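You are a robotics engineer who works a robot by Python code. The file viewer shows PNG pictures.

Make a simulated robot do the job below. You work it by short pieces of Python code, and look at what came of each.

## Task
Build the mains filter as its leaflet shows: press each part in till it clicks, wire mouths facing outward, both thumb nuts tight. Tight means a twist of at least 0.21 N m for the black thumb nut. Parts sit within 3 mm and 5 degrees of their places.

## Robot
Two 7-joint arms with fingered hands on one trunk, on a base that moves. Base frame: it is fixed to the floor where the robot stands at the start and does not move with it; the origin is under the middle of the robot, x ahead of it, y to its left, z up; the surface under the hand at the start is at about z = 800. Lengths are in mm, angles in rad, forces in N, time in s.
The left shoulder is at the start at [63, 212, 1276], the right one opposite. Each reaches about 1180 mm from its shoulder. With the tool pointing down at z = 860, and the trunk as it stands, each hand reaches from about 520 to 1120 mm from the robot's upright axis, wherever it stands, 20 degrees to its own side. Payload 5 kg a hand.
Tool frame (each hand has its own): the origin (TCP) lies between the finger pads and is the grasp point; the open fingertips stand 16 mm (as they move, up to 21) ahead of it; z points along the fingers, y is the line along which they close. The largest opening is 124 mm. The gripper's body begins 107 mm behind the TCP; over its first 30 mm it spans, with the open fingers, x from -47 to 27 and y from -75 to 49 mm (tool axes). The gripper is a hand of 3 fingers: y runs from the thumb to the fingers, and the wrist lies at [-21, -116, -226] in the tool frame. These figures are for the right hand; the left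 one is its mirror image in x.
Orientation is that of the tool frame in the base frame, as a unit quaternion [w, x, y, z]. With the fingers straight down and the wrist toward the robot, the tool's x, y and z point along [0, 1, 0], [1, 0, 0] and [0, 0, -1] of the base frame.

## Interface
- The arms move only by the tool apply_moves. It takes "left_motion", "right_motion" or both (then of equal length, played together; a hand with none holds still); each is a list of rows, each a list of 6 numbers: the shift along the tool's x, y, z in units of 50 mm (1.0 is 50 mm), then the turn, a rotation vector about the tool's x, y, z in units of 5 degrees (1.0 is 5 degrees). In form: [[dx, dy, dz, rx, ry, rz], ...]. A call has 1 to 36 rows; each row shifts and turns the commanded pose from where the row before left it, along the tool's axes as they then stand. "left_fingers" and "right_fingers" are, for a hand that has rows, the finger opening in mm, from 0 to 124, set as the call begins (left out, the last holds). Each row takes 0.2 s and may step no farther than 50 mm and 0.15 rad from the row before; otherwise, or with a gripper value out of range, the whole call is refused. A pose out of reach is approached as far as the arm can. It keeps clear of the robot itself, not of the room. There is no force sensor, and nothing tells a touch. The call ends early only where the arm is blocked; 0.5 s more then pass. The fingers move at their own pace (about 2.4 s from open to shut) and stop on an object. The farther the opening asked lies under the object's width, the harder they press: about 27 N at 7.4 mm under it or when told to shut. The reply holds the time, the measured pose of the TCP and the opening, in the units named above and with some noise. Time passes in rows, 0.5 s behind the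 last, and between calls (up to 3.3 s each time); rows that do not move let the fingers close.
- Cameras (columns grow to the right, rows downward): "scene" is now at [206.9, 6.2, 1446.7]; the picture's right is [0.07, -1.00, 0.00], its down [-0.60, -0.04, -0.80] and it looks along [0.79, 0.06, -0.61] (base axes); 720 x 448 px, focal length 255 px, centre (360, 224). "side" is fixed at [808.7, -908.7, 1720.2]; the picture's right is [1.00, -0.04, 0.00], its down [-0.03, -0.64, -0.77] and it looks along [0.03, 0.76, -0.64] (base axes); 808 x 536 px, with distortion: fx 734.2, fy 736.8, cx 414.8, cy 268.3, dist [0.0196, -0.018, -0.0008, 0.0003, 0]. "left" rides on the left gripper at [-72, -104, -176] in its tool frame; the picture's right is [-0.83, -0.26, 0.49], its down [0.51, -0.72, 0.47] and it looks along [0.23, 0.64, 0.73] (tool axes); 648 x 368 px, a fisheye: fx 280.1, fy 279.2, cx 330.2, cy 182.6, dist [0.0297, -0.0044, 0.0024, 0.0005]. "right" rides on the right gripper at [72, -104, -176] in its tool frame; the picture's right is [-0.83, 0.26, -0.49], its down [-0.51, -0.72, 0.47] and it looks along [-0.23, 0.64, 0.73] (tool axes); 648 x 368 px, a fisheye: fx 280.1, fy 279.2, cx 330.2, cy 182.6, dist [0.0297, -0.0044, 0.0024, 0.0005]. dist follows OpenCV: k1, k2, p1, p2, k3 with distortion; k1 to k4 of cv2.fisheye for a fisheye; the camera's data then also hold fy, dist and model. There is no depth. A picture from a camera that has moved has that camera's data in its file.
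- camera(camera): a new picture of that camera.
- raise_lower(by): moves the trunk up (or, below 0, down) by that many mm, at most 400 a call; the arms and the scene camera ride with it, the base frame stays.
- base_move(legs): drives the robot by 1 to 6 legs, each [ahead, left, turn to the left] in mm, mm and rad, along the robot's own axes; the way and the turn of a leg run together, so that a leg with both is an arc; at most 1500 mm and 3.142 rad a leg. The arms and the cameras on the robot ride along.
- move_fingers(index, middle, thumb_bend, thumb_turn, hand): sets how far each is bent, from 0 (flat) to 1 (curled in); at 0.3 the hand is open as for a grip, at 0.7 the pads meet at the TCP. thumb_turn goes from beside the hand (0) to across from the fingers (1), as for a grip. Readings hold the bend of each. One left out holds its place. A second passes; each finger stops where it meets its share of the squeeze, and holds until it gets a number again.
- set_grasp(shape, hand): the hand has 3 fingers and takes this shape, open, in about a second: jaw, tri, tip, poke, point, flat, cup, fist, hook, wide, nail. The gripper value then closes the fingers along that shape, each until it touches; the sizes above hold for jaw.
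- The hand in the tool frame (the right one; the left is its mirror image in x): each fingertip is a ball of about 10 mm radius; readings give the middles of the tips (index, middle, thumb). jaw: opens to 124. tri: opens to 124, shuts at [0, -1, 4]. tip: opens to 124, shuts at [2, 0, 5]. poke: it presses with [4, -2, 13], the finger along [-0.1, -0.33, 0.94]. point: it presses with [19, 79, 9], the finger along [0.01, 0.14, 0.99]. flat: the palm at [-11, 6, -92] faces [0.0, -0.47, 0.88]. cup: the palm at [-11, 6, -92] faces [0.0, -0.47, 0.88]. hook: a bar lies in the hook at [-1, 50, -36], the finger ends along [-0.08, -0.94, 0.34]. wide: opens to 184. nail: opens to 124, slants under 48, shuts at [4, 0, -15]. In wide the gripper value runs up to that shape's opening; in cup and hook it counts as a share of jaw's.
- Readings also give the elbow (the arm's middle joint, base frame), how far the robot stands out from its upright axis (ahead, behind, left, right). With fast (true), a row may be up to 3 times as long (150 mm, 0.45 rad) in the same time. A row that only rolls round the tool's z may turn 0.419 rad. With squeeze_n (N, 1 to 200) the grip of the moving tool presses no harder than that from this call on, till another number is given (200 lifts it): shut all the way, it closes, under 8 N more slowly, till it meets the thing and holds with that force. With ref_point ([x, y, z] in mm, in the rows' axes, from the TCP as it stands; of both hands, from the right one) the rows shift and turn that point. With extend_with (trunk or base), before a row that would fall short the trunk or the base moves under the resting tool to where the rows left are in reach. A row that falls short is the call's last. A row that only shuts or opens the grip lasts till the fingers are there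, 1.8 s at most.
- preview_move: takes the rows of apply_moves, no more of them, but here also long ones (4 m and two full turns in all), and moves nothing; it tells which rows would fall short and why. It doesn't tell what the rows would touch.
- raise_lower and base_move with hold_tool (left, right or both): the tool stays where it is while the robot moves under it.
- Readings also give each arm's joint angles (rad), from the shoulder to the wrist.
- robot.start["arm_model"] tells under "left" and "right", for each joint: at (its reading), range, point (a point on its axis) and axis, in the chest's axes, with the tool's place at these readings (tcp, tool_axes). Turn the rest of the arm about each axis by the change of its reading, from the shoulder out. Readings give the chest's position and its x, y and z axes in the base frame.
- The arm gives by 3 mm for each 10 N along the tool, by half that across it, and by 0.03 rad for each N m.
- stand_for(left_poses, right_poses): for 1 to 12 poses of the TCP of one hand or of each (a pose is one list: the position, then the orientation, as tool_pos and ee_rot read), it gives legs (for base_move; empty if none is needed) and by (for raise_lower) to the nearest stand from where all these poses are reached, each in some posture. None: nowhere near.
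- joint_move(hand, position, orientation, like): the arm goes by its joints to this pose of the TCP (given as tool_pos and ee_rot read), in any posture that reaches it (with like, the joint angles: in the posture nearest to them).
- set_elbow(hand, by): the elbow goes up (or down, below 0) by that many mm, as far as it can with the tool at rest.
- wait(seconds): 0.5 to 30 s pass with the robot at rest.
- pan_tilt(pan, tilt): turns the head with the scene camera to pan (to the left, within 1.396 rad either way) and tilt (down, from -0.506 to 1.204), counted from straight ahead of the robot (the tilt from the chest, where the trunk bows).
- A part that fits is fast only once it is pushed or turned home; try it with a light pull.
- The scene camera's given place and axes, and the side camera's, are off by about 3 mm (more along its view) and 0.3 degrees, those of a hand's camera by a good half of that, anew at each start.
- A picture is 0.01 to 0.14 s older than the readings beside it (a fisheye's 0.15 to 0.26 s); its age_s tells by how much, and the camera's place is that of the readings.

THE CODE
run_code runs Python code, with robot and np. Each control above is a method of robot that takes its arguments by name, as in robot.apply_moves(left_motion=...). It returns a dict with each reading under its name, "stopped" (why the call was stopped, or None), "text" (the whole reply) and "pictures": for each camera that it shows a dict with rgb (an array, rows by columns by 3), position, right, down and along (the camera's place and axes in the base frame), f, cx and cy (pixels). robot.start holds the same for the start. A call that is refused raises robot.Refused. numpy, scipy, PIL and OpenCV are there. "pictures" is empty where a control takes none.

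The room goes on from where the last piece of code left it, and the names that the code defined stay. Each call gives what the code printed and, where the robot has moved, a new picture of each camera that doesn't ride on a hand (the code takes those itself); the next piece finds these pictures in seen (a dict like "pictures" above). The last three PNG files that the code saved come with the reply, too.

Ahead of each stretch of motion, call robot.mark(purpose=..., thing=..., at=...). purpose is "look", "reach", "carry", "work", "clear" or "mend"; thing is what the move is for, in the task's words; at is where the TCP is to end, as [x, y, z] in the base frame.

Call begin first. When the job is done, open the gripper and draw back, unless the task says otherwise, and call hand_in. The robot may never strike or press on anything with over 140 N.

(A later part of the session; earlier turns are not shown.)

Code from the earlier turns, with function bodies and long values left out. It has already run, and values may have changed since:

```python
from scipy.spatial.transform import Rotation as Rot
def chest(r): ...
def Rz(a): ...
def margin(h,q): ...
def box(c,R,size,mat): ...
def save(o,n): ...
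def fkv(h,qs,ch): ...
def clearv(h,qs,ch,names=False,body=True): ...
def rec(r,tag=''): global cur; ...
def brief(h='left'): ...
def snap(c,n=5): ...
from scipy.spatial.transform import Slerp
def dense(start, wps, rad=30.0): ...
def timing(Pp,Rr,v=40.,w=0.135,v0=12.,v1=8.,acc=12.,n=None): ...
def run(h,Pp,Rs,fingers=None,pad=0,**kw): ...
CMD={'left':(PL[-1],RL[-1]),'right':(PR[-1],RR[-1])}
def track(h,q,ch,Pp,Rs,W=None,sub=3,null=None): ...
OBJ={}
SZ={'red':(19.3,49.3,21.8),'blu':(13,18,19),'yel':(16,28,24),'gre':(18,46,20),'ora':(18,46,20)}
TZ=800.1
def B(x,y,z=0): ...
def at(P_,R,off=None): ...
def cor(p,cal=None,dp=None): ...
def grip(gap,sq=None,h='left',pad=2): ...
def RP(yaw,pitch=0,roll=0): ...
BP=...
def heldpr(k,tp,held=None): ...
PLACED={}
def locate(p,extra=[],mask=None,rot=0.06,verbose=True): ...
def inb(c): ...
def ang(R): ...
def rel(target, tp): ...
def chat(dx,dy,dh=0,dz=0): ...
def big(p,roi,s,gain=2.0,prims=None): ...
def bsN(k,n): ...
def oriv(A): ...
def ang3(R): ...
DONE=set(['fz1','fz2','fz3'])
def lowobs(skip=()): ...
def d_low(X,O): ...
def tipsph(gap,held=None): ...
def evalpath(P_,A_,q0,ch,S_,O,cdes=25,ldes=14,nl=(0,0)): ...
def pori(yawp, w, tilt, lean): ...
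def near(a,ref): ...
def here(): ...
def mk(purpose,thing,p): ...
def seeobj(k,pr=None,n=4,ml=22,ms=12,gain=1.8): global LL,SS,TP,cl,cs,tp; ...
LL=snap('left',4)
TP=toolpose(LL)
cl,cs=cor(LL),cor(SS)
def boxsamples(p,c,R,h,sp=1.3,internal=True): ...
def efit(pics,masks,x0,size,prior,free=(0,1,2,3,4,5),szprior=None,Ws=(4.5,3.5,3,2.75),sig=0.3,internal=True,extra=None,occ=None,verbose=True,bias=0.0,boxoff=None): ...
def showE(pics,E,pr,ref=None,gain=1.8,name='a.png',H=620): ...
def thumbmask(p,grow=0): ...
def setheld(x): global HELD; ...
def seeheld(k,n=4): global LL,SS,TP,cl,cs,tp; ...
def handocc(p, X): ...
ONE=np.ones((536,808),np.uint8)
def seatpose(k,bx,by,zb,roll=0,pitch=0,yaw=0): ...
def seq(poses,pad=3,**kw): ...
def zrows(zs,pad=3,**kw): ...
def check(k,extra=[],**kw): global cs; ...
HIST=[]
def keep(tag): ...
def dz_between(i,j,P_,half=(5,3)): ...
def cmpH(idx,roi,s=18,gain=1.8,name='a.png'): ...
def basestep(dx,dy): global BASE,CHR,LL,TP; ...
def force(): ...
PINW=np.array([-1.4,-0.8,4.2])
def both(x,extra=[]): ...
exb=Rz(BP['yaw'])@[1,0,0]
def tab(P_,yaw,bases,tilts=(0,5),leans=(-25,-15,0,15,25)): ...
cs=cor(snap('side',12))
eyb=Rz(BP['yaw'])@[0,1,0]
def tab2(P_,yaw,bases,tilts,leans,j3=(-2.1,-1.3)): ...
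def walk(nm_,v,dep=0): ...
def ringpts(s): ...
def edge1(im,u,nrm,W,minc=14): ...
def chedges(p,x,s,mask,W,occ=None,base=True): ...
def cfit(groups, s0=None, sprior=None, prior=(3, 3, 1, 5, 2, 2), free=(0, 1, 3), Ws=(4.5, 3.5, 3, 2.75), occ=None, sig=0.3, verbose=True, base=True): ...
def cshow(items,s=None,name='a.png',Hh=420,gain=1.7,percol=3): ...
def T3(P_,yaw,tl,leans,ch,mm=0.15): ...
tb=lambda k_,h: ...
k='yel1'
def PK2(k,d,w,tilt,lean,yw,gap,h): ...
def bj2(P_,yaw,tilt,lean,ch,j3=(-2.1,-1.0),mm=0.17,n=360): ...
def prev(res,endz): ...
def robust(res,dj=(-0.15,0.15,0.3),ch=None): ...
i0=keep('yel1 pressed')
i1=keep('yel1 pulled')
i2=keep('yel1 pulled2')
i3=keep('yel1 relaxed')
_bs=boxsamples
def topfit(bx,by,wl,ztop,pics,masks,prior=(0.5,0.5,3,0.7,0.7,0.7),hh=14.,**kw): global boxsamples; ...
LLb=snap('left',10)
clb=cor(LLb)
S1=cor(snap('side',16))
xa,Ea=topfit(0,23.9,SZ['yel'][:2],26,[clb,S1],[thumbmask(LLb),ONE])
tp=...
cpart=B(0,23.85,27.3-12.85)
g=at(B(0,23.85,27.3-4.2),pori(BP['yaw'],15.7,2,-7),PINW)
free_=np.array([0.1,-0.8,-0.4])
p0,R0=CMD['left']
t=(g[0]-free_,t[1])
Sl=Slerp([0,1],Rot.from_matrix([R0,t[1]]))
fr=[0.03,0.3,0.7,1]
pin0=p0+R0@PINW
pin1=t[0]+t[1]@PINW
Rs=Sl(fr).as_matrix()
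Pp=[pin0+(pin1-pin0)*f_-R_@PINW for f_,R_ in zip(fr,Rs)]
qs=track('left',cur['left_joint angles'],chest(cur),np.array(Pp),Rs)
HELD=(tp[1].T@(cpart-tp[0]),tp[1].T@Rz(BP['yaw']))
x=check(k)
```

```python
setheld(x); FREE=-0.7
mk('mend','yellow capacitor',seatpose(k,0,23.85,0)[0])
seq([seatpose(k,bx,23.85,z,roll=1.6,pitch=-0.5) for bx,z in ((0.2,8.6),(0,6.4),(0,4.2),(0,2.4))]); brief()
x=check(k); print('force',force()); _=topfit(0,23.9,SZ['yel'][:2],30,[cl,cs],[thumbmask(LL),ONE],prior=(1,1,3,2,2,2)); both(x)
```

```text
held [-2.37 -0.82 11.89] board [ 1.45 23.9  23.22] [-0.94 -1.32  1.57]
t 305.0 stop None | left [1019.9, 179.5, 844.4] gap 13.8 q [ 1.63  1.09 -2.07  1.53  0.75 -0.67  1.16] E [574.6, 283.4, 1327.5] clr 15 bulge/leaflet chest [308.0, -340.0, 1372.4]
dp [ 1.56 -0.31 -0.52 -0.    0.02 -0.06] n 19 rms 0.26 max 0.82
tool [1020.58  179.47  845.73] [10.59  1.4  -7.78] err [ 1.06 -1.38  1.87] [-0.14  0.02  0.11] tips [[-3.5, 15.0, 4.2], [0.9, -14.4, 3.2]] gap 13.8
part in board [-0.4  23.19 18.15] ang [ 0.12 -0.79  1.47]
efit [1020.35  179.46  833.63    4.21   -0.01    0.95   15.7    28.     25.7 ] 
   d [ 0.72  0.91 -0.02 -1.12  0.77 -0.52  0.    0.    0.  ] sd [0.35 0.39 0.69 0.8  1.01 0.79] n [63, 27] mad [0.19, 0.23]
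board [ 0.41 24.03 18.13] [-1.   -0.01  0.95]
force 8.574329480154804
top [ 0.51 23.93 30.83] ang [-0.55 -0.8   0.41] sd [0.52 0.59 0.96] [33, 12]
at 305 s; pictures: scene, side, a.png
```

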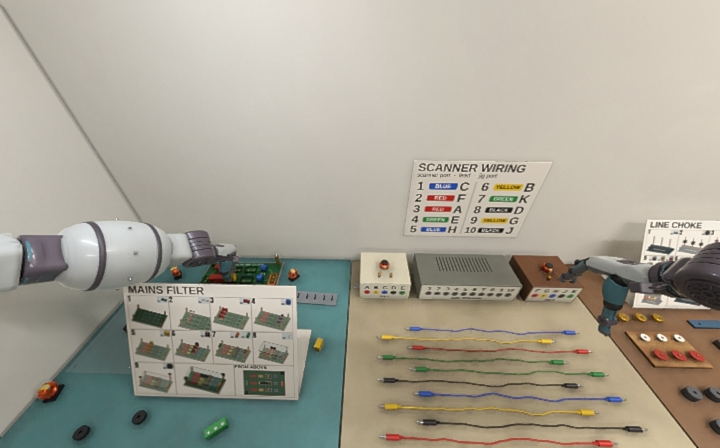

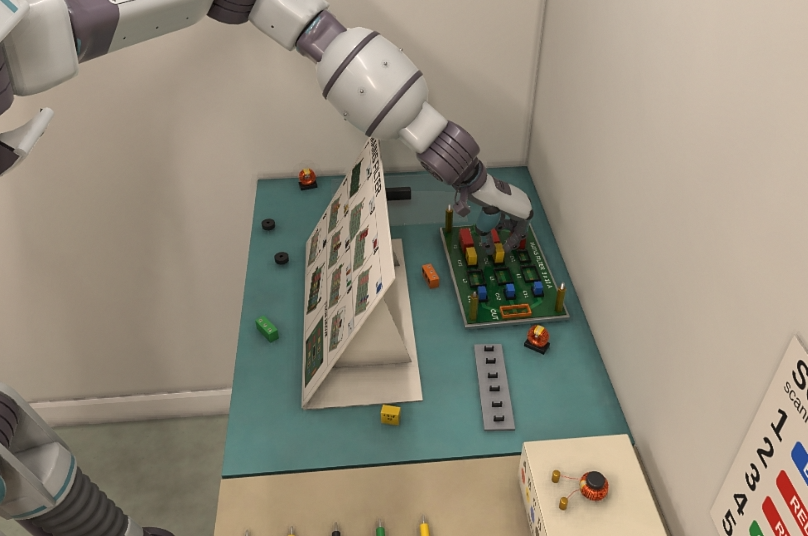

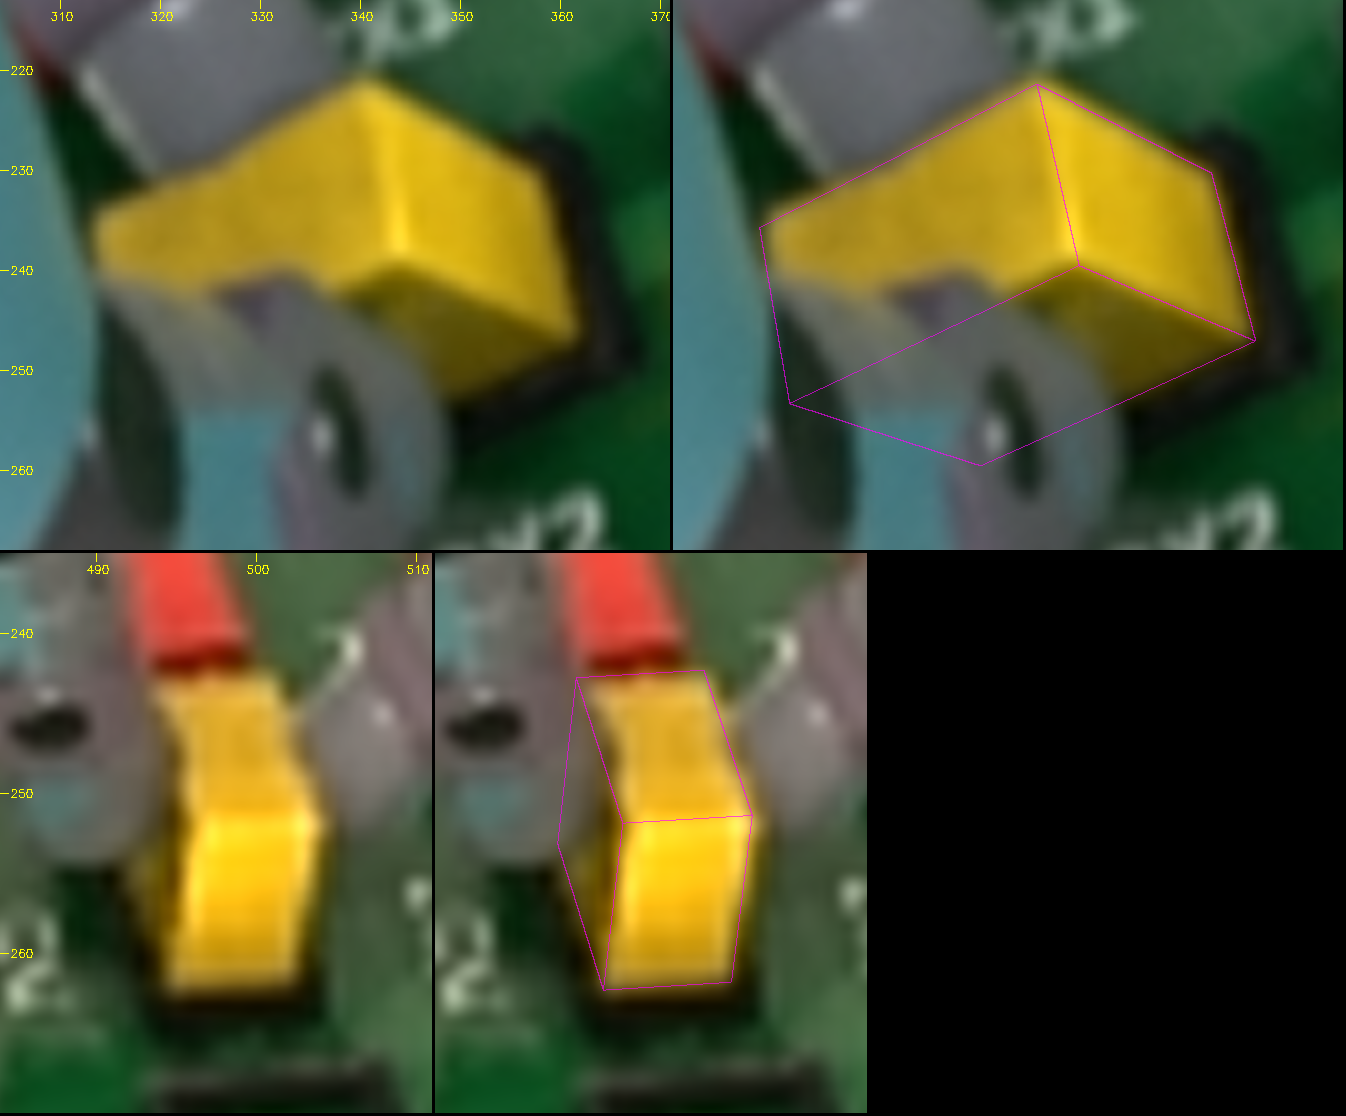

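```python
mk('work','yellow capacitor',seatpose(k,0,23.9,-1)[0])
r=rec(robot.set_elbow(hand='left',by=40),'elbow'); cur['cmd']=CMD['left']; brief()
p0,R0=CMD['left']
run('left',[p0+exb*a+eyb*b+[0,0,z] for a,b,z in ((-0.1,0,-2),(-0.2,-0.1,-5),(-0.3,-0.3,-8.5),(-0.3,-0.4,-11.8),(-0.3,-0.5,-14))],[R0]*5,pad=3); brief()
x=check(k); print('force',force()); i0=keep('yel1 pressed B'); _=topfit(0,23.9,SZ['yel'][:2],26,[cl,cor(HIST[i0][1])],[thumbmask(LL),ONE]); both(x)
```

```text
t 306.2 stop None | left [1018.4, 180.2, 843.3] gap 13.9 q [ 1.79  1.03 -2.33  1.53  0.74 -0.59  1.3 ] E [595.3, 270.3, 1359.0] clr 28 bulge/leaflet chest [308.5, -339.1, 1372.5]
t 307.8 stop None | left [1019.4, 180.3, 837.9] gap 14.8 q [ 1.68  1.06 -2.18  1.52  0.73 -0.63  1.24] E [586.9, 275.1, 1335.6] clr 13 bulge/leaflet chest [305.1, -339.8, 1372.9]
dp [ 0.45 -0.09  0.31 -0.06  0.03  0.13] n 20 rms 0.30 max 0.83
tool [1020.07  178.81  837.58] [10.74  1.18 -7.81] err [ 0.8  -1.52  7.72] [ 0.01 -0.2   0.09] tips [[-2.8, 14.9, 3.9], [1.8, -15.0, 3.2]] gap 14.8
part in board [-0.93 22.58 10.  ] ang [ 0.27 -0.74  1.26]
efit [1020.01  179.33  828.4     4.07   -0.4     1.57   15.7    28.     25.7 ] 
   d [ 0.86  1.44  2.89 -1.4   0.34  0.31  0.    0.    0.  ] sd [0.4  0.45 0.67 0.85 1.38 1.57] n [63, 27] mad [0.14, 0.19]
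board [ 0.06 23.94 12.89] [-1.13 -0.4   1.57]
force 28.080677229905707
top [-0.02 23.85 26.18] ang [-0.28  0.05  0.03] sd [0.3  0.36 0.54] [35, 12]
at 308 s; pictures: scene, side, a.png
```

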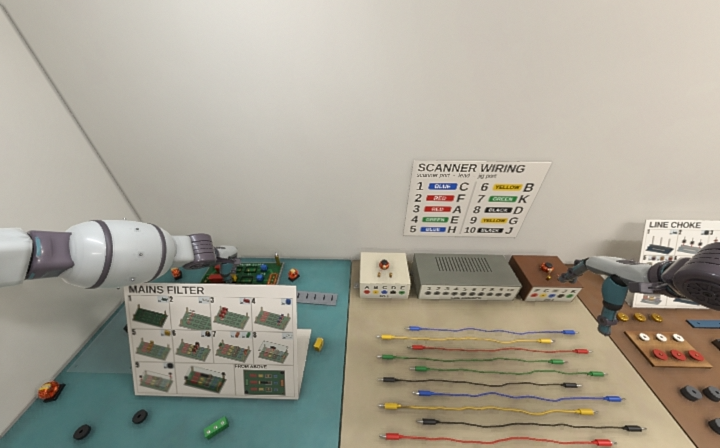

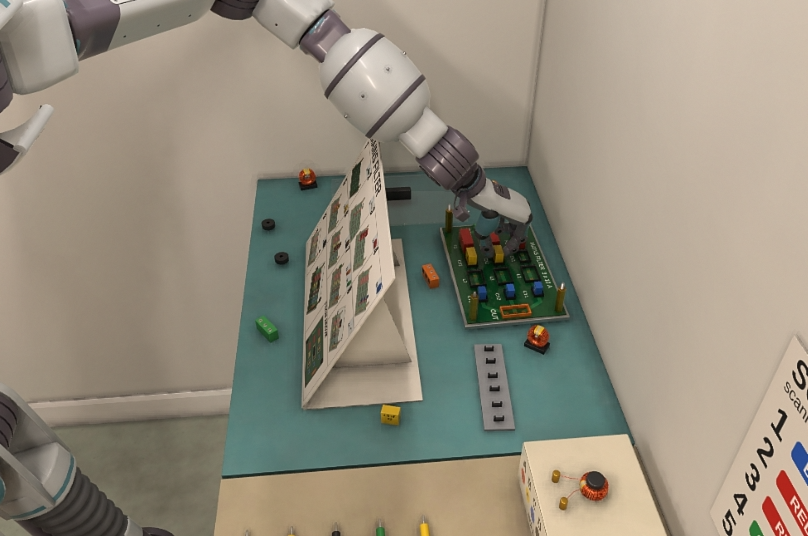

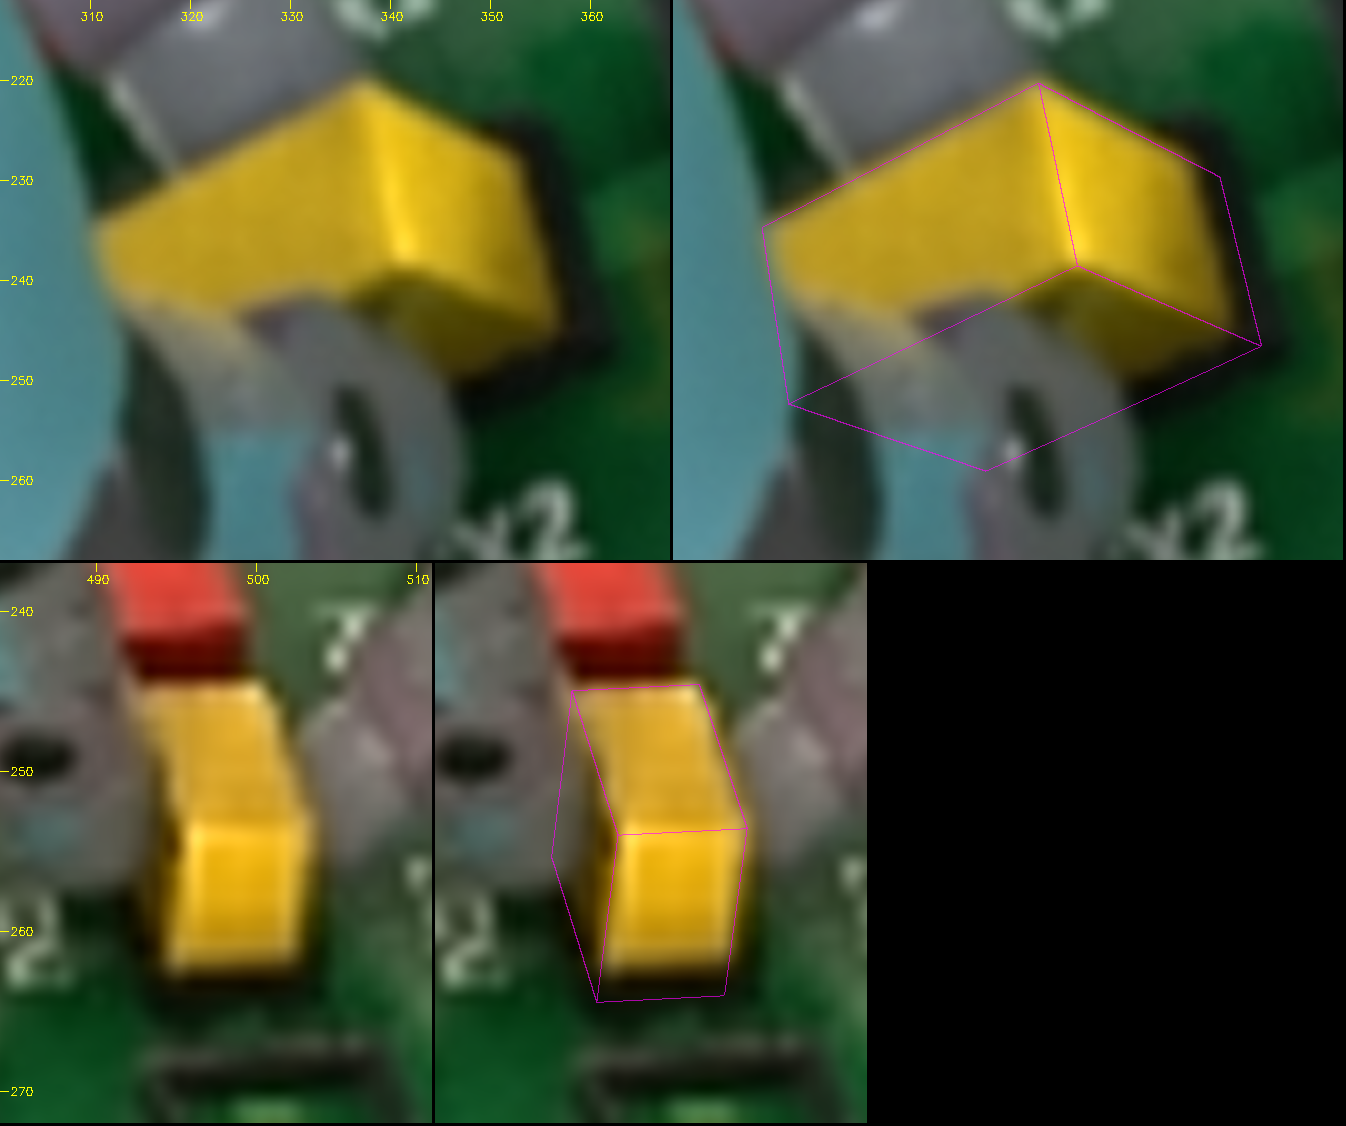

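```python
zrows([-1.8,-1.8,-1.8,1,4.5,7.8,10,10.9]); brief()
x=check(k); print('force',force()); i1=keep('yel1 pulled B'); _=topfit(0,23.9,SZ['yel'][:2],26,[cl,cor(HIST[i1][1])],[thumbmask(LL),ONE])
print(dz_between(i0,i1,B(0,37,25),half=(3,2)))
cmpH([i0,i1],(486,238,512,266))
```

```text
t 310.1 stop None | left [1018.7, 179.3, 837.8] gap 13.6 q [ 1.68  1.06 -2.17  1.52  0.74 -0.64  1.22] E [582.5, 273.9, 1335.9] clr 15 bulge/leaflet chest [308.2, -337.8, 1373.0]
dp [ 1.    0.52 -0.57 -0.03  0.03  0.02] n 20 rms 0.28 max 0.77
tool [1020.42  179.33  839.02] [10.56  1.46 -7.74] err [ 1.15 -1.   -1.74] [-0.17  0.08  0.15] tips [[-2.8, 14.9, 3.9], [1.3, -14.9, 3.2]] gap 13.6
part in board [-0.58 23.05 11.44] ang [ 0.09 -0.83  1.53]
efit [1020.87  180.63  828.69    5.51    3.49   -3.35   15.7    28.     25.7 ] 
   d [ 1.41  2.24  1.75  0.21  4.32 -4.88  0.    0.    0.  ] sd [0.41 0.46 0.79 0.79 1.04 0.78] n [52, 25] mad [0.17, 0.44]
board [ 1.03 25.15 13.19] [ 0.31  3.49 -3.35]
force -3.4789073132505264
top [ 0.08 23.91 26.49] ang [-0.18  0.    0.05] sd [0.29 0.35 0.54] [28, 12]
[0.7  0.17]
at 310 s; pictures: scene, side, a.png
```

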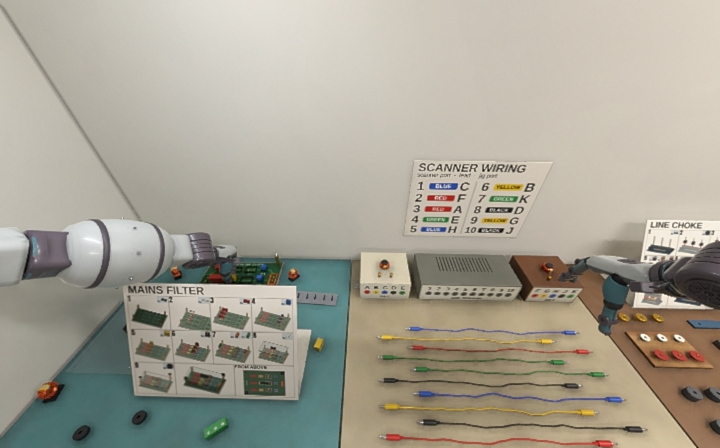

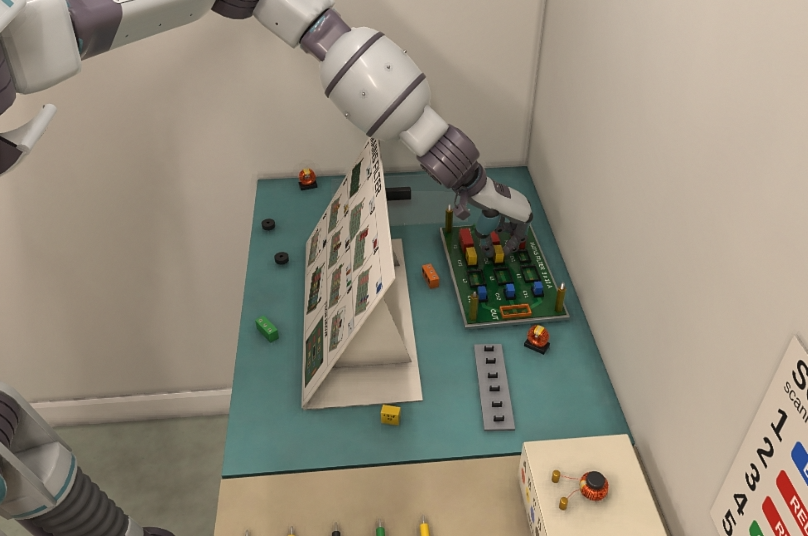

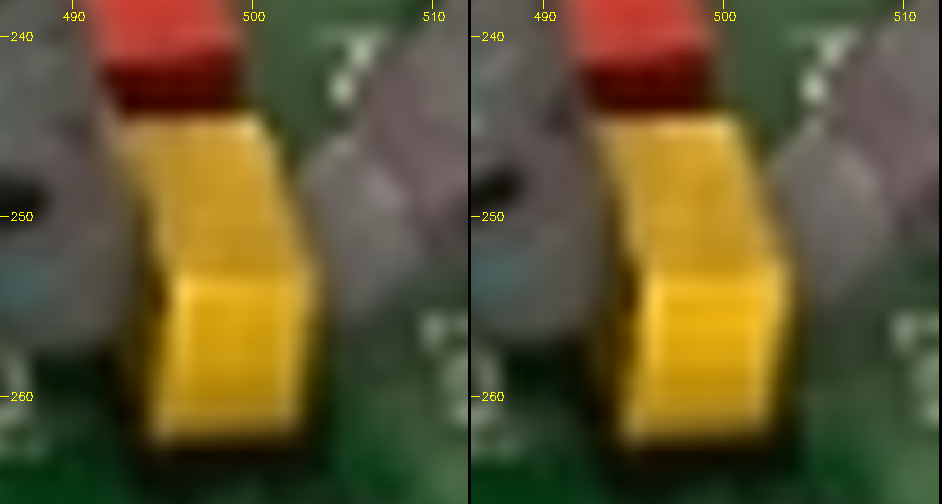

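```python
zrows([1.4]); brief()
x=check(k); print('force',force()); i2=keep('yel1 pulled2 B'); _=topfit(0,23.9,SZ['yel'][:2],26,[cl,cor(HIST[i2][1])],[thumbmask(LL),ONE])
print(dz_between(i0,i2,B(0,37,25),half=(3,2)),dz_between(i1,i2,B(0,37,25),half=(3,2)))
cmpH([i0,i1,i2],(486,238,512,266))
```

```text
t 311.0 stop None | left [1018.9, 179.6, 838.3] gap 13.6 q [ 1.68  1.06 -2.17  1.52  0.74 -0.64  1.22] E [582.5, 273.9, 1335.9] clr 14 bulge/leaflet chest [308.3, -337.7, 1373.0]
dp [ 1.26 -0.   -0.41 -0.04  0.05  0.02] n 20 rms 0.30 max 0.79
tool [1020.74  179.59  839.47] [10.54  1.43 -7.7 ] err [ 1.47 -0.74 -2.69] [-0.19  0.04  0.19] tips [[-2.8, 14.9, 3.9], [1.3, -14.9, 3.2]] gap 13.6
part in board [-0.24 23.27 11.89] ang [ 0.07 -0.86  1.49]
efit [1020.77  180.54  829.1     5.49    2.64   -2.51   15.7    28.     25.7 ] 
   d [ 1.    1.9   1.71  0.21  3.51 -4.    0.    0.    0.  ] sd [0.41 0.46 0.81 0.81 1.08 0.73] n [60, 27] mad [0.2, 0.45]
board [ 0.93 25.07 13.6 ] [ 0.28  2.64 -2.51]
force -6.645457464502594
top [ 0.12 23.93 26.93] ang [-0.15 -0.11  0.03] sd [0.3  0.36 0.56] [33, 12]
[0.91 0.42] [0.11 0.25]
at 311 s; pictures: scene, side, a.png
```

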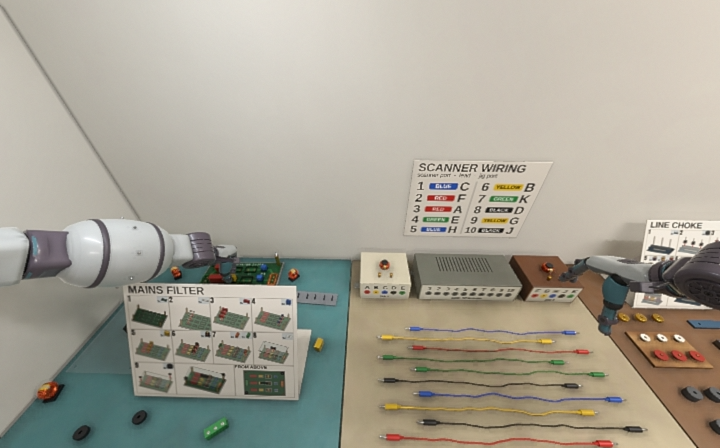

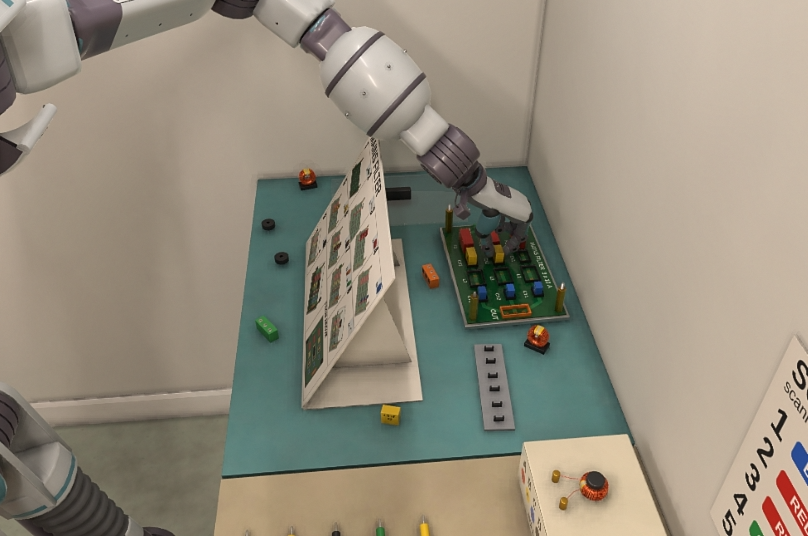

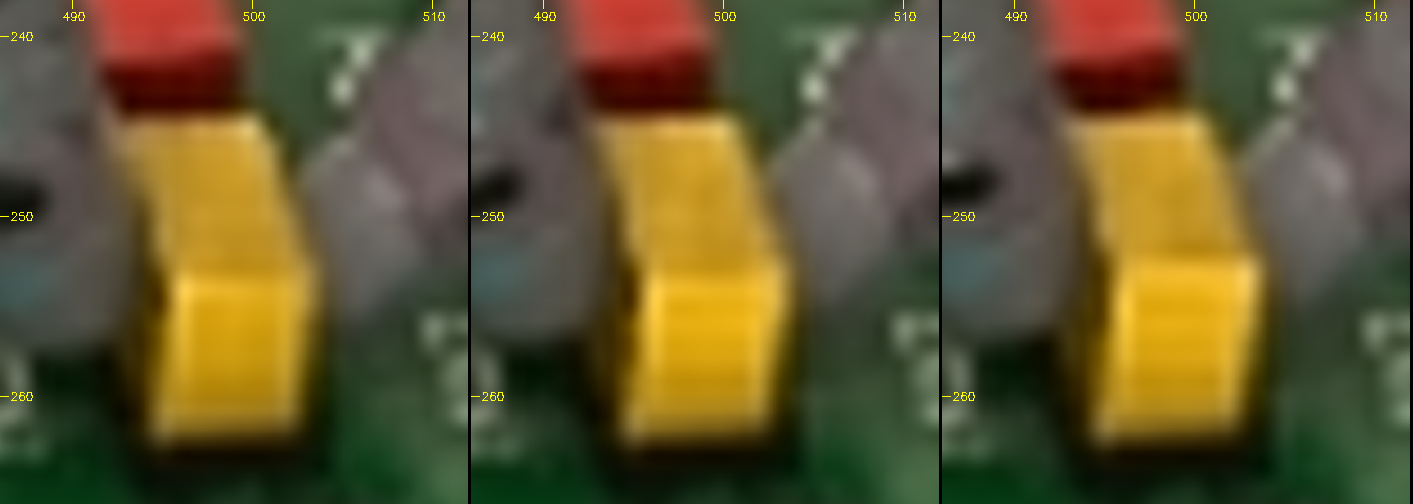

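```python
r=rec(robot.wait(seconds=2.0),'wait'); cur['cmd']=CMD['left']; brief()
x=check(k); print('force',force()); i3=keep('yel1 waited B'); _=topfit(0,23.9,SZ['yel'][:2],26,[cl,cor(HIST[i3][1])],[thumbmask(LL),ONE])
print(dz_between(i0,i3,B(0,37,25),half=(3,2)),dz_between(i2,i3,B(0,37,25),half=(3,2)))
cmpH([i0,i2,i3],(486,238,512,266))
```

```text
t 313.0 stop None | left [1018.8, 179.3, 838.1] gap 13.5 q [ 1.68  1.06 -2.17  1.52  0.74 -0.64  1.22] E [582.5, 280.0, 1334.9] clr 15 bulge/leaflet chest [308.1, -337.9, 1373.0]
dp [ 1.23 -0.04 -0.26 -0.04  0.04  0.04] n 20 rms 0.29 max 0.70
tool [1020.64  179.44  839.41] [10.59  1.45 -7.72] err [ 1.37 -0.89 -2.75] [-0.14  0.07  0.17] tips [[-2.8, 14.9, 3.9], [1.3, -14.9, 3.2]] gap 13.5
part in board [-0.36 23.14 11.83] ang [ 0.12 -0.85  1.52]
efit [1020.85  180.57  829.21    5.27    2.65   -2.66   15.7    28.     25.7 ] 
   d [ 1.18  2.08  1.88 -0.06  3.5  -4.17  0.    0.    0.  ] sd [0.42 0.46 0.81 0.82 1.01 0.76] n [56, 27] mad [0.15, 0.48]
board [ 1.01 25.1  13.71] [ 0.06  2.65 -2.66]
force -6.845350691097337
top [ 0.13 23.97 27.11] ang [-0.19 -0.07  0.04] sd [0.31 0.36 0.57] [30, 12]
[0.99 0.4 ] [ 0.04 -0.02]
at 313 s; pictures: scene, side, a.png
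```

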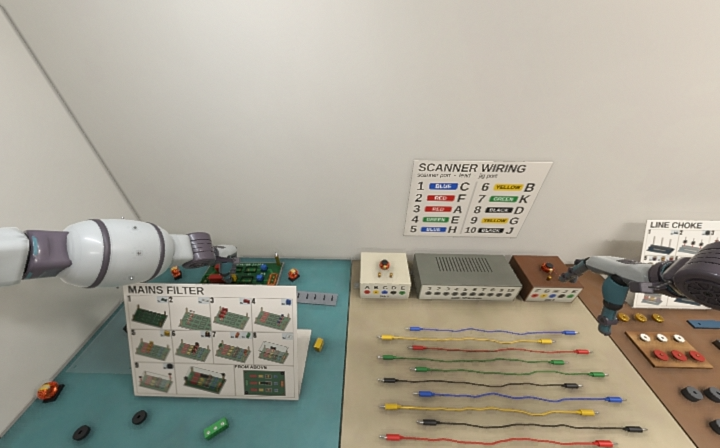

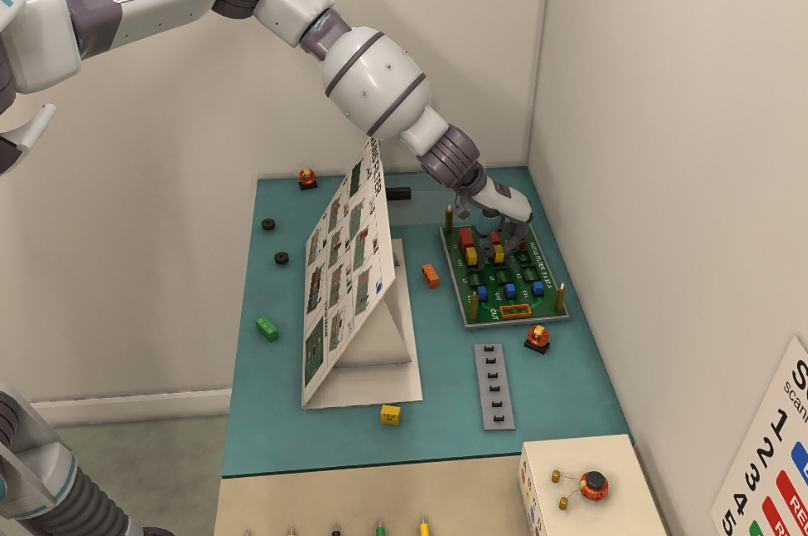

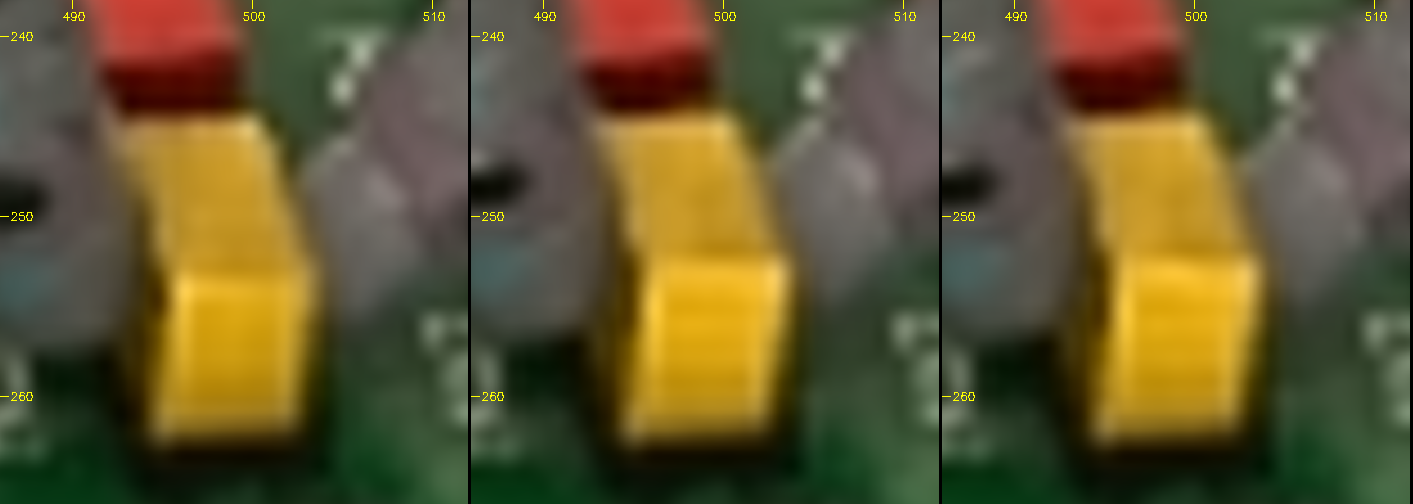

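```python
zrows([1.1]); brief()
x=check(k); print('force',force()); i4=keep('yel1 pulled3 B'); _=topfit(0,23.9,SZ['yel'][:2],26.5,[cl,cor(HIST[i4][1])],[thumbmask(LL),ONE])
print(dz_between(i0,i4,B(0,37,25),half=(3,2)),dz_between(i3,i4,B(0,37,25),half=(3,2)))
cmpH([i0,i3,i4],(486,238,512,266))
```

```text
t 313.9 stop None | left [1018.6, 180.7, 839.5] gap 13.3 q [ 1.68  1.06 -2.17  1.53  0.74 -0.64  1.22] E [581.7, 278.8, 1335.2] clr 16 bulge/leaflet chest [308.5, -337.8, 1373.0]
dp [ 1.18  0.03 -0.35 -0.06  0.04  0.04] n 20 rms 0.31 max 0.72
tool [1020.12  179.49  839.69] [10.57  1.42 -7.68] err [ 0.85 -0.84 -3.57] [-0.16  0.04  0.21] tips [[-3.0, 14.8, 5.0], [1.3, -14.9, 3.2]] gap 13.3
part in board [-0.86 23.23 12.12] ang [ 0.1  -0.89  1.49]
efit [1020.43  180.41  829.58    5.3     1.72   -2.15   15.7    28.     25.7 ] 
   d [ 1.27  1.87  1.96 -0.01  2.61 -3.64  0.    0.    0.  ] sd [0.42 0.46 0.8  0.82 1.06 0.79] n [60, 26] mad [0.19, 0.47]
board [ 0.58 24.97 14.07] [ 0.09  1.72 -2.15]
force -9.55085551987107
top [-0.04 24.09 27.18] ang [-0.12 -0.18  0.04] sd [0.31 0.36 0.57] [33, 12]
[0.68 0.5 ] [ 0.02 -0.01]
at 314 s; pictures: scene, side, a.png
```

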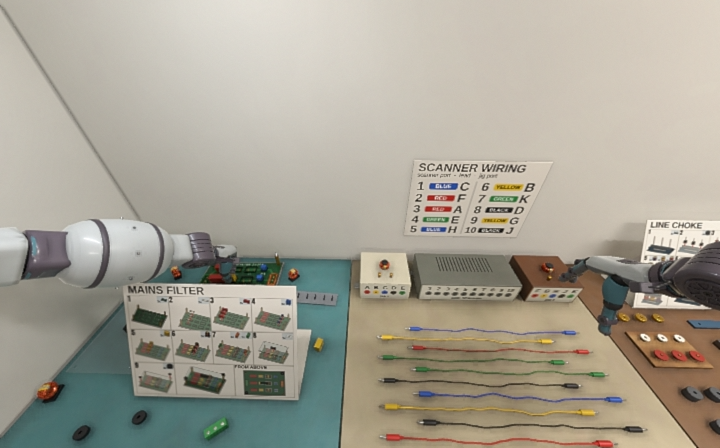

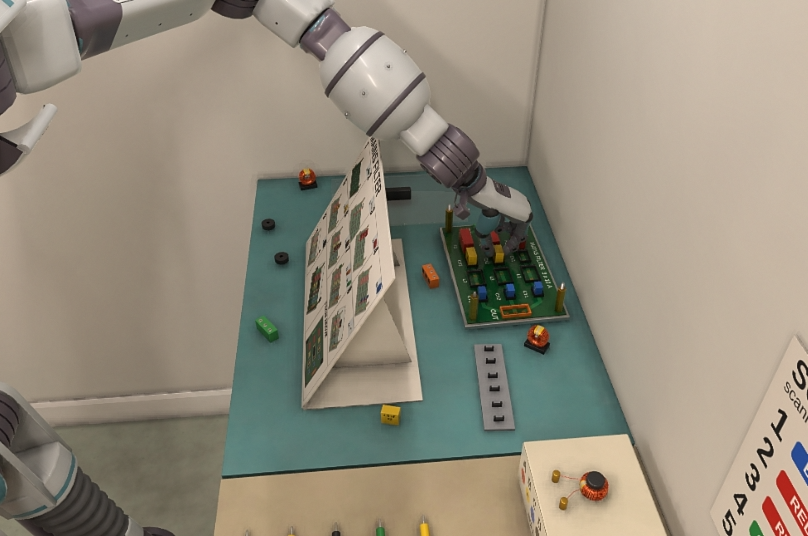

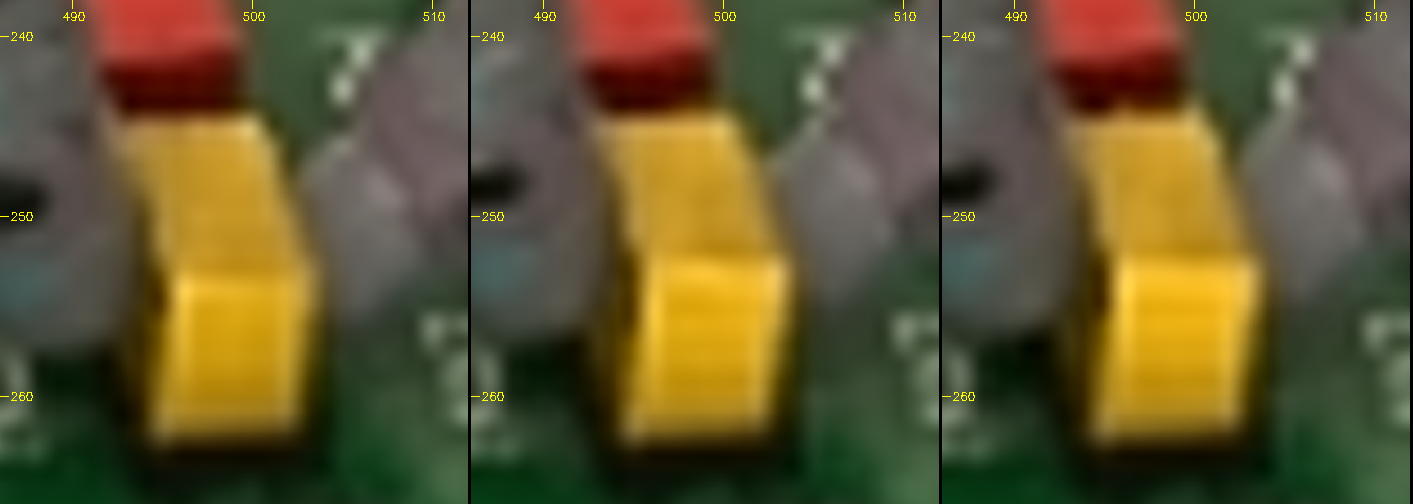

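```python
PLACED['CX2']=[box(B(0,23.9,13.3),Rz(BP['yaw']),SZ['yel'],'yel')]; DONE.add('yel1'); OBJ['yel1']['c']=B(0,23.9,13.3)
def mkpath(p0,a0,vias,n=40):
    C=np.array([np.r_[p0,a0]]+[np.array(v,float) for v in vias]); return C,bsN(len(C),n)@C
def evalY(Y,q,ch,S_,skip,verbose=True):
    qs,err,c,cl_,mg=evalpath(Y[None,:,:3],Y[None,:,3:],q,ch,S_,lowobs(skip))
    if verbose: print(' c',c[0].round(0)); print(' low',cl_[0].round(0)); print(' mg %.2f err %.1f'%(mg.min(),err.max()),qs[0,-1])
    return qs[0],c[0],cl_[0]
def ride(q,y,b0,b1,S_,skip,n=8):
    o_=[]
    for f_ in np.linspace(0,1,n):
        b=np.array(b0)+(np.array(b1)-np.array(b0))*f_; ch=chat(*b); p,R,_,_=fkv('left',q[None],ch); c,nm=clearv('left',q[None],ch,True)
        X=p[0]+S_[:,:3]@R[0].T; o_.append((round(c[0]),round((d_low(X,lowobs(skip))-S_[:,3]).min())))
    print(' ride',o_,nm[0],p[0],ang3(R[0])); return p[0],R[0]
CHR=chest(cur); BASE=CHR[0][:2]+[3.4,0.4]
k='yel2'; o=OBJ[k]; o['c']=np.array([805.3,-187.1,814.7]); o['yaw']=77.5
Rg=pori(o['yaw'],15.7,0,-7); pg=np.r_[o['c'][:2],TZ+21.8]-Rg@PINW; ag=near(ang3(Rg),80); print(pg,ag)
q,p0,a0,ch=here(); S_=tipsph(28); b1=(-115,-80)
J=[965,-105,890,68,0,-7]
C,Y=mkpath(p0,a0,[np.r_[p0+[0,0,40],a0],[1022,150,900,14,1,-7],[1005,10,900,40,0,-7],J])
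qs,c,cl_=evalY(Y,q,ch,S_,(k,'CX2'))
pj,Rj=ride(qs[-1],Y[-1],(0,0),b1,S_,(k,))
C2,Y2=mkpath(pj,near(ang3(Rj),70),[np.r_[(pj+pg)/2+[0,0,25],(ag+Y[-1,3:])/2],np.r_[pg+[0,0,50],ag],np.r_[pg+[0,0,25],ag],np.r_[pg,ag]],n=16)
_=evalY(Y2,qs[-1],chat(*b1),S_,(k,))
```

```text
[ 804.53 -186.23  828.05] [82.01 -0.55 -6.98]
 c [19. 24. 28. 32. 35. 39. 42. 44. 47. 49. 50. 52. 53. 54. 54. 54. 54. 54. 54. 54. 54. 54. 53. 53. 53. 52. 52. 51. 51. 50. 50. 49. 49. 48. 48. 48. 48. 51. 50.
 48.]
 low [ 1.  7.  9. 12. 15. 18. 21. 24. 27. 30. 32. 34. 37. 39. 41. 44. 47. 50. 53. 54. 54. 51. 49. 47. 46. 44. 36. 28. 22. 18. 17. 21. 29. 39. 42. 46. 48. 52. 60.
 66.]
 mg 0.33 err 0.5 [ 1.61  0.63 -1.95  1.71  1.01 -1.68  2.34]
 ride [(48, 71), (41, 87), (37, 102), (35, 115), (35, 130), (35, 145), (33, 162), (29, 179)] palm/leaflet [ 850. -185.  890.] [68. -0. -7.]
 c [29. 25. 21. 18. 16. 15. 14. 13. 13. 13. 13. 15. 16. 18. 21. 18.]
 low [66. 64. 62. 60. 58. 56. 53. 51. 48. 44. 40. 35. 29. 22. 14.  4.]
 mg 0.24 err 0.1 [ 1.5   0.61 -1.93  1.68  1.06 -1.73  2.59]
at 314 s; pictures: none, as the robot has not moved
```

```python
for b1,J in (((-130,-90),[985,-105,900,70,0,-9]),((-120,-110),[975,-90,905,72,0,-9]),((-140,-70),[990,-125,900,72,0,-9])):
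    print(b1)
    C,Y=mkpath(p0,a0,[np.r_[p0+[0,0,45],a0],[1025,150,910,14,1,-7],[1020,10,912,42,0,-8],J])
    qs,c,cl_=evalY(Y,q,ch,S_,(k,'CX2'),verbose=False); print(' min',c[3:].min(),cl_[8:].min())
    pj,Rj=ride(qs[-1],Y[-1],(0,0),b1,S_,(k,))
    for ln in (-7,-9):
        Rg=pori(o['yaw'],15.7,0,ln); pg=np.r_[o['c'][:2],TZ+21.8]-Rg@PINW; ag=near(ang3(Rg),80)
        C2,Y2=mkpath(pj,near(ang3(Rj),70),[np.r_[(pj+pg)/2+[0,-8,25],(ag+Y[-1,3:])/2],np.r_[pg+[0,0,50],ag],np.r_[pg+[0,0,25],ag],np.r_[pg,ag]],n=16)
        q2,c2,_=evalY(Y2,qs[-1],chat(*b1),S_,(k,),verbose=False); print(ln,c2.round(0),clearv('left',q2,chat(*b1),True)[1][c2.argmin()],q2[-1])
```

```text
(-130, -90)
 min 33.59551915221692 31.871021840419864
 ride [(68, 63), (59, 81), (51, 99), (46, 118), (44, 134), (45, 151), (45, 168), (39, 187)] palm/leaflet [ 855. -195.  900.] [70. -0. -9.]
-7 [39. 35. 31. 28. 24. 21. 19. 17. 15. 14. 14. 15. 16. 18. 21. 23.] palm/leaflet [ 1.52  0.61 -1.95  1.64  1.07 -1.7   2.56]
-9 [39. 36. 32. 29. 26. 23. 21. 19. 18. 17. 17. 18. 19. 21. 24. 19.] palm/leaflet [ 1.52  0.59 -1.95  1.61  1.09 -1.72  2.53]
(-120, -110)
 min 33.59551915221692 31.871021840419864
 ride [(69, 68), (61, 86), (54, 100), (50, 115), (49, 133), (45, 152), (43, 172), (41, 193)] palm/leaflet [ 855. -200.  905.] [72. -0. -9.]
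-7 [41. 37. 33. 29. 25. 22. 19. 17. 16. 15. 14. 15. 16. 18. 21. 24.] palm/leaflet [ 1.52  0.65 -1.96  1.67  1.06 -1.69  2.56]
-9 [41. 38. 34. 31. 27. 24. 22. 20. 18. 17. 17. 18. 19. 21. 24. 20.] palm/leaflet [ 1.52  0.64 -1.96  1.65  1.08 -1.71  2.53]
(-140, -70)
 min 33.59551915221692 31.871021840419864
 ride [(71, 70), (60, 88), (52, 105), (46, 124), (43, 142), (44, 157), (44, 172), (36, 189)] palm/leaflet [ 850. -195.  900.] [72. -0. -9.]
-7 [36. 33. 29. 26. 23. 21. 18. 16. 15. 14. 14. 15. 16. 18. 21. 23.] palm/leaflet [ 1.51  0.56 -1.94  1.6   1.08 -1.71  2.56]
-9 [36. 33. 31. 28. 25. 23. 21. 19. 18. 17. 17. 18. 19. 21. 23. 19.] palm/leaflet [ 1.51  0.55 -1.94  1.58  1.11 -1.72  2.53]
at 314 s; pictures: none, as the robot has not moved
```

```python
def runY(C,fingers=None,leadz=(),pad=0,v=42.,v0=8.,v1=8.,minclr=10,**kw):
    Y=bsN(len(C),120)@C; w=[(y[:3],R) for y,R in zip(Y[1:],oriv(Y[1:,3:]))]
    p0,R0=CMD['left']; Pp,Rs=timing(*dense(CMD['left'],w,0),v=v,v0=v0,v1=v1)
    ch=chest(cur); qs=track('left',cur['left_joint angles'],ch,Pp,Rs); c,nm=clearv('left',qs,ch,True); mg=margin('left',qs)
    print('rows',len(Pp),'minclr %.0f %s margin %.2f'%(c.min(),nm[c.argmin()],mg.min()),'pred',qs[-1]); assert c.min()>minclr and mg.min()>0.08
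    if len(leadz): Pp=np.r_[[p0+[0,0,z_] for z_ in leadz],Pp]; Rs=np.r_[[R0]*len(leadz),Rs]
    r=run('left',Pp,Rs,fingers,pad,**kw); brief(); return r
b1=(-120,-110); J=[975,-90,905,72,0,-9]
C,Y=mkpath(p0,a0,[np.r_[p0+[0,0,45],a0],[1025,150,910,14,1,-7],[1020,10,912,42,0,-8],J])
mk('reach','yellow capacitor',pg)
runY(C,fingers=28,leadz=(-2.2,-2.2),v1=14); YAW=72
basestep(*b1)
```

```text
rows 11 minclr 30 bulge/leaflet margin 0.30 pred [ 1.63  0.63 -1.94  1.66  1.07 -1.71  2.33]
t 317.0 stop None | left [975.1, -90.5, 902.0] gap 28.5 q [ 1.62  0.64 -1.93  1.66  1.07 -1.72  2.32] E [728.7, 129.7, 1309.3] clr 66 bulge/leaflet chest [307.8, -338.0, 1372.9]
None [194.7, -445.1, 0.004] [740.0, 260.0, 560.0, 770.0]
[ 858.06 -201.31  903.75] [71.67  0.1  -9.2 ] cmd was [ 855. -200.  905.] [72.  0. -9.]
t 319.3 stop None | left [855.9, -200.2, 903.4] gap 28.5 q [ 1.62  0.64 -1.93  1.66  1.07 -1.72  2.32] E [609.8, 21.7, 1309.2] clr 43 palm/leaflet chest [189.7, -448.5, 1371.7]
at 319 s; pictures: scene, side
```

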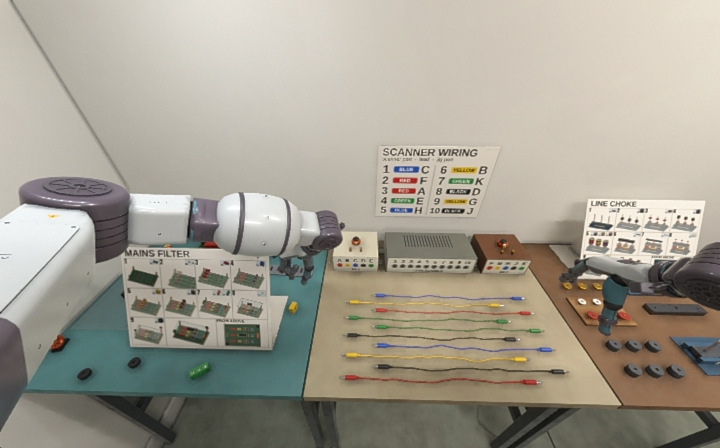

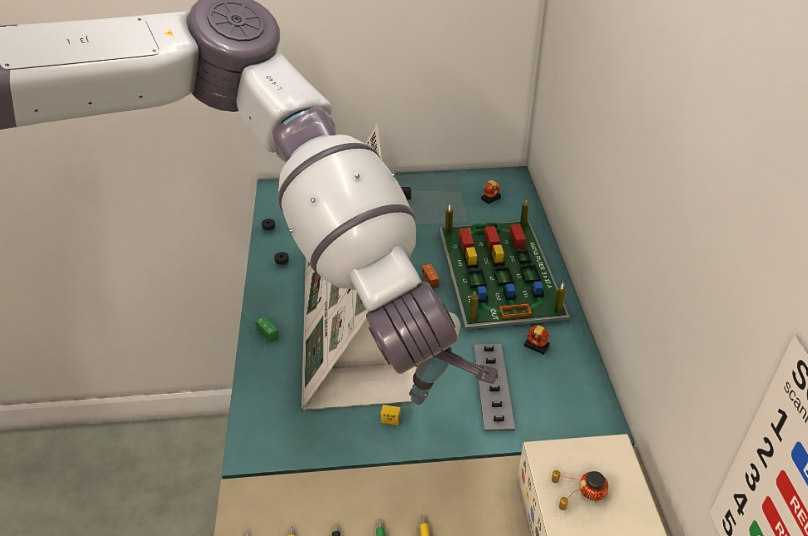

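```python
S1=cor(snap('side',16)); tp=TP
for bx in (-52,0): _=topfit(bx,23.85,SZ['yel'][:2],26,[S1],[ONE],prior=(0.3,0.1,3,0.3,0.3,0.3))
for bx in (-52,0,52): _=topfit(bx,-79,SZ['blu'][:2],20.5,[S1],[ONE],prior=(0.3,0.1,3,0.3,0.3,0.3))
for bx in (-52,0,52): _=topfit(bx,76,SZ['red'][:2],23.6,[S1],[ONE],prior=(0.3,0.1,3,0.3,0.3,0.3))
Rg=pori(o['yaw'],15.7,0,-9); pg=np.r_[o['c'][:2],TZ+21.8]-Rg@PINW; ag=near(ang3(Rg),80)
q,p0,a0,ch=here()
C,Y=mkpath(p0,a0,[np.r_[(p0+pg)/2+[0,-10,28],(ag+a0)/2],np.r_[pg+[0,-3,46],ag],np.r_[pg+[0,0,31],ag]],n=14); _=evalY(Y,q,ch,S_,(k,))
runY(C,pad=3); YAW=82
seeobj(k)
```

```text
top [-52.04  23.85  25.85] ang [-0.01  0.   -0.01] sd [0.26 0.1  0.59] [12]
top [ 0.1  23.84 26.94] ang [-0.02 -0.01  0.01] sd [0.26 0.1  0.61] [13]
top [-52.03 -79.    20.9 ] ang [ 0. -0. -0.] sd [0.28 0.1  1.06] [8]
top [  0.04 -79.01  20.02] ang [-0.    0.01  0.  ] sd [0.29 0.1  0.99] [8]
top [ 52.09 -79.01  20.22] ang [-0.  0.  0.] sd [0.28 0.1  0.91] [8]
top [-51.9   75.99  24.03] ang [-0.01  0.01  0.01] sd [0.26 0.1  0.84] [20]
top [ 0.11 75.99 24.03] ang [-0.02  0.01  0.  ] sd [0.25 0.1  0.64] [20]
top [52.07 75.99 24.34] ang [-0.01  0.01  0.  ] sd [0.26 0.1  0.72] [20]
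 c [45. 42. 39. 37. 34. 31. 28. 25. 23. 21. 19. 18. 17. 17.]
 low [80. 77. 74. 71. 68. 65. 61. 58. 54. 50. 46. 42. 39. 35.]
 mg 0.24 err 0.1 [ 1.55  0.66 -1.93  1.7   1.09 -1.75  2.53]
rows 4 minclr 17 palm/leaflet margin 0.24 pred [ 1.55  0.66 -1.93  1.7   1.09 -1.75  2.53]
t 321.4 stop None | left [802.9, -185.4, 857.5] gap 28.5 q [ 1.54  0.67 -1.93  1.7   1.09 -1.75  2.52] E [595.5, 32.6, 1283.3] clr 15 palm/leaflet chest [189.3, -448.5, 1371.7]
tool [ 804.63 -186.5   859.09] [81.93 -0.47 -8.96] err [-0.05 -0.24  0.01] tips [[-2.3, 23.4, 4.9], [1.4, -25.3, 3.4]] gap 28.5
at 321 s; pictures: scene, side, a.png, b.png
```

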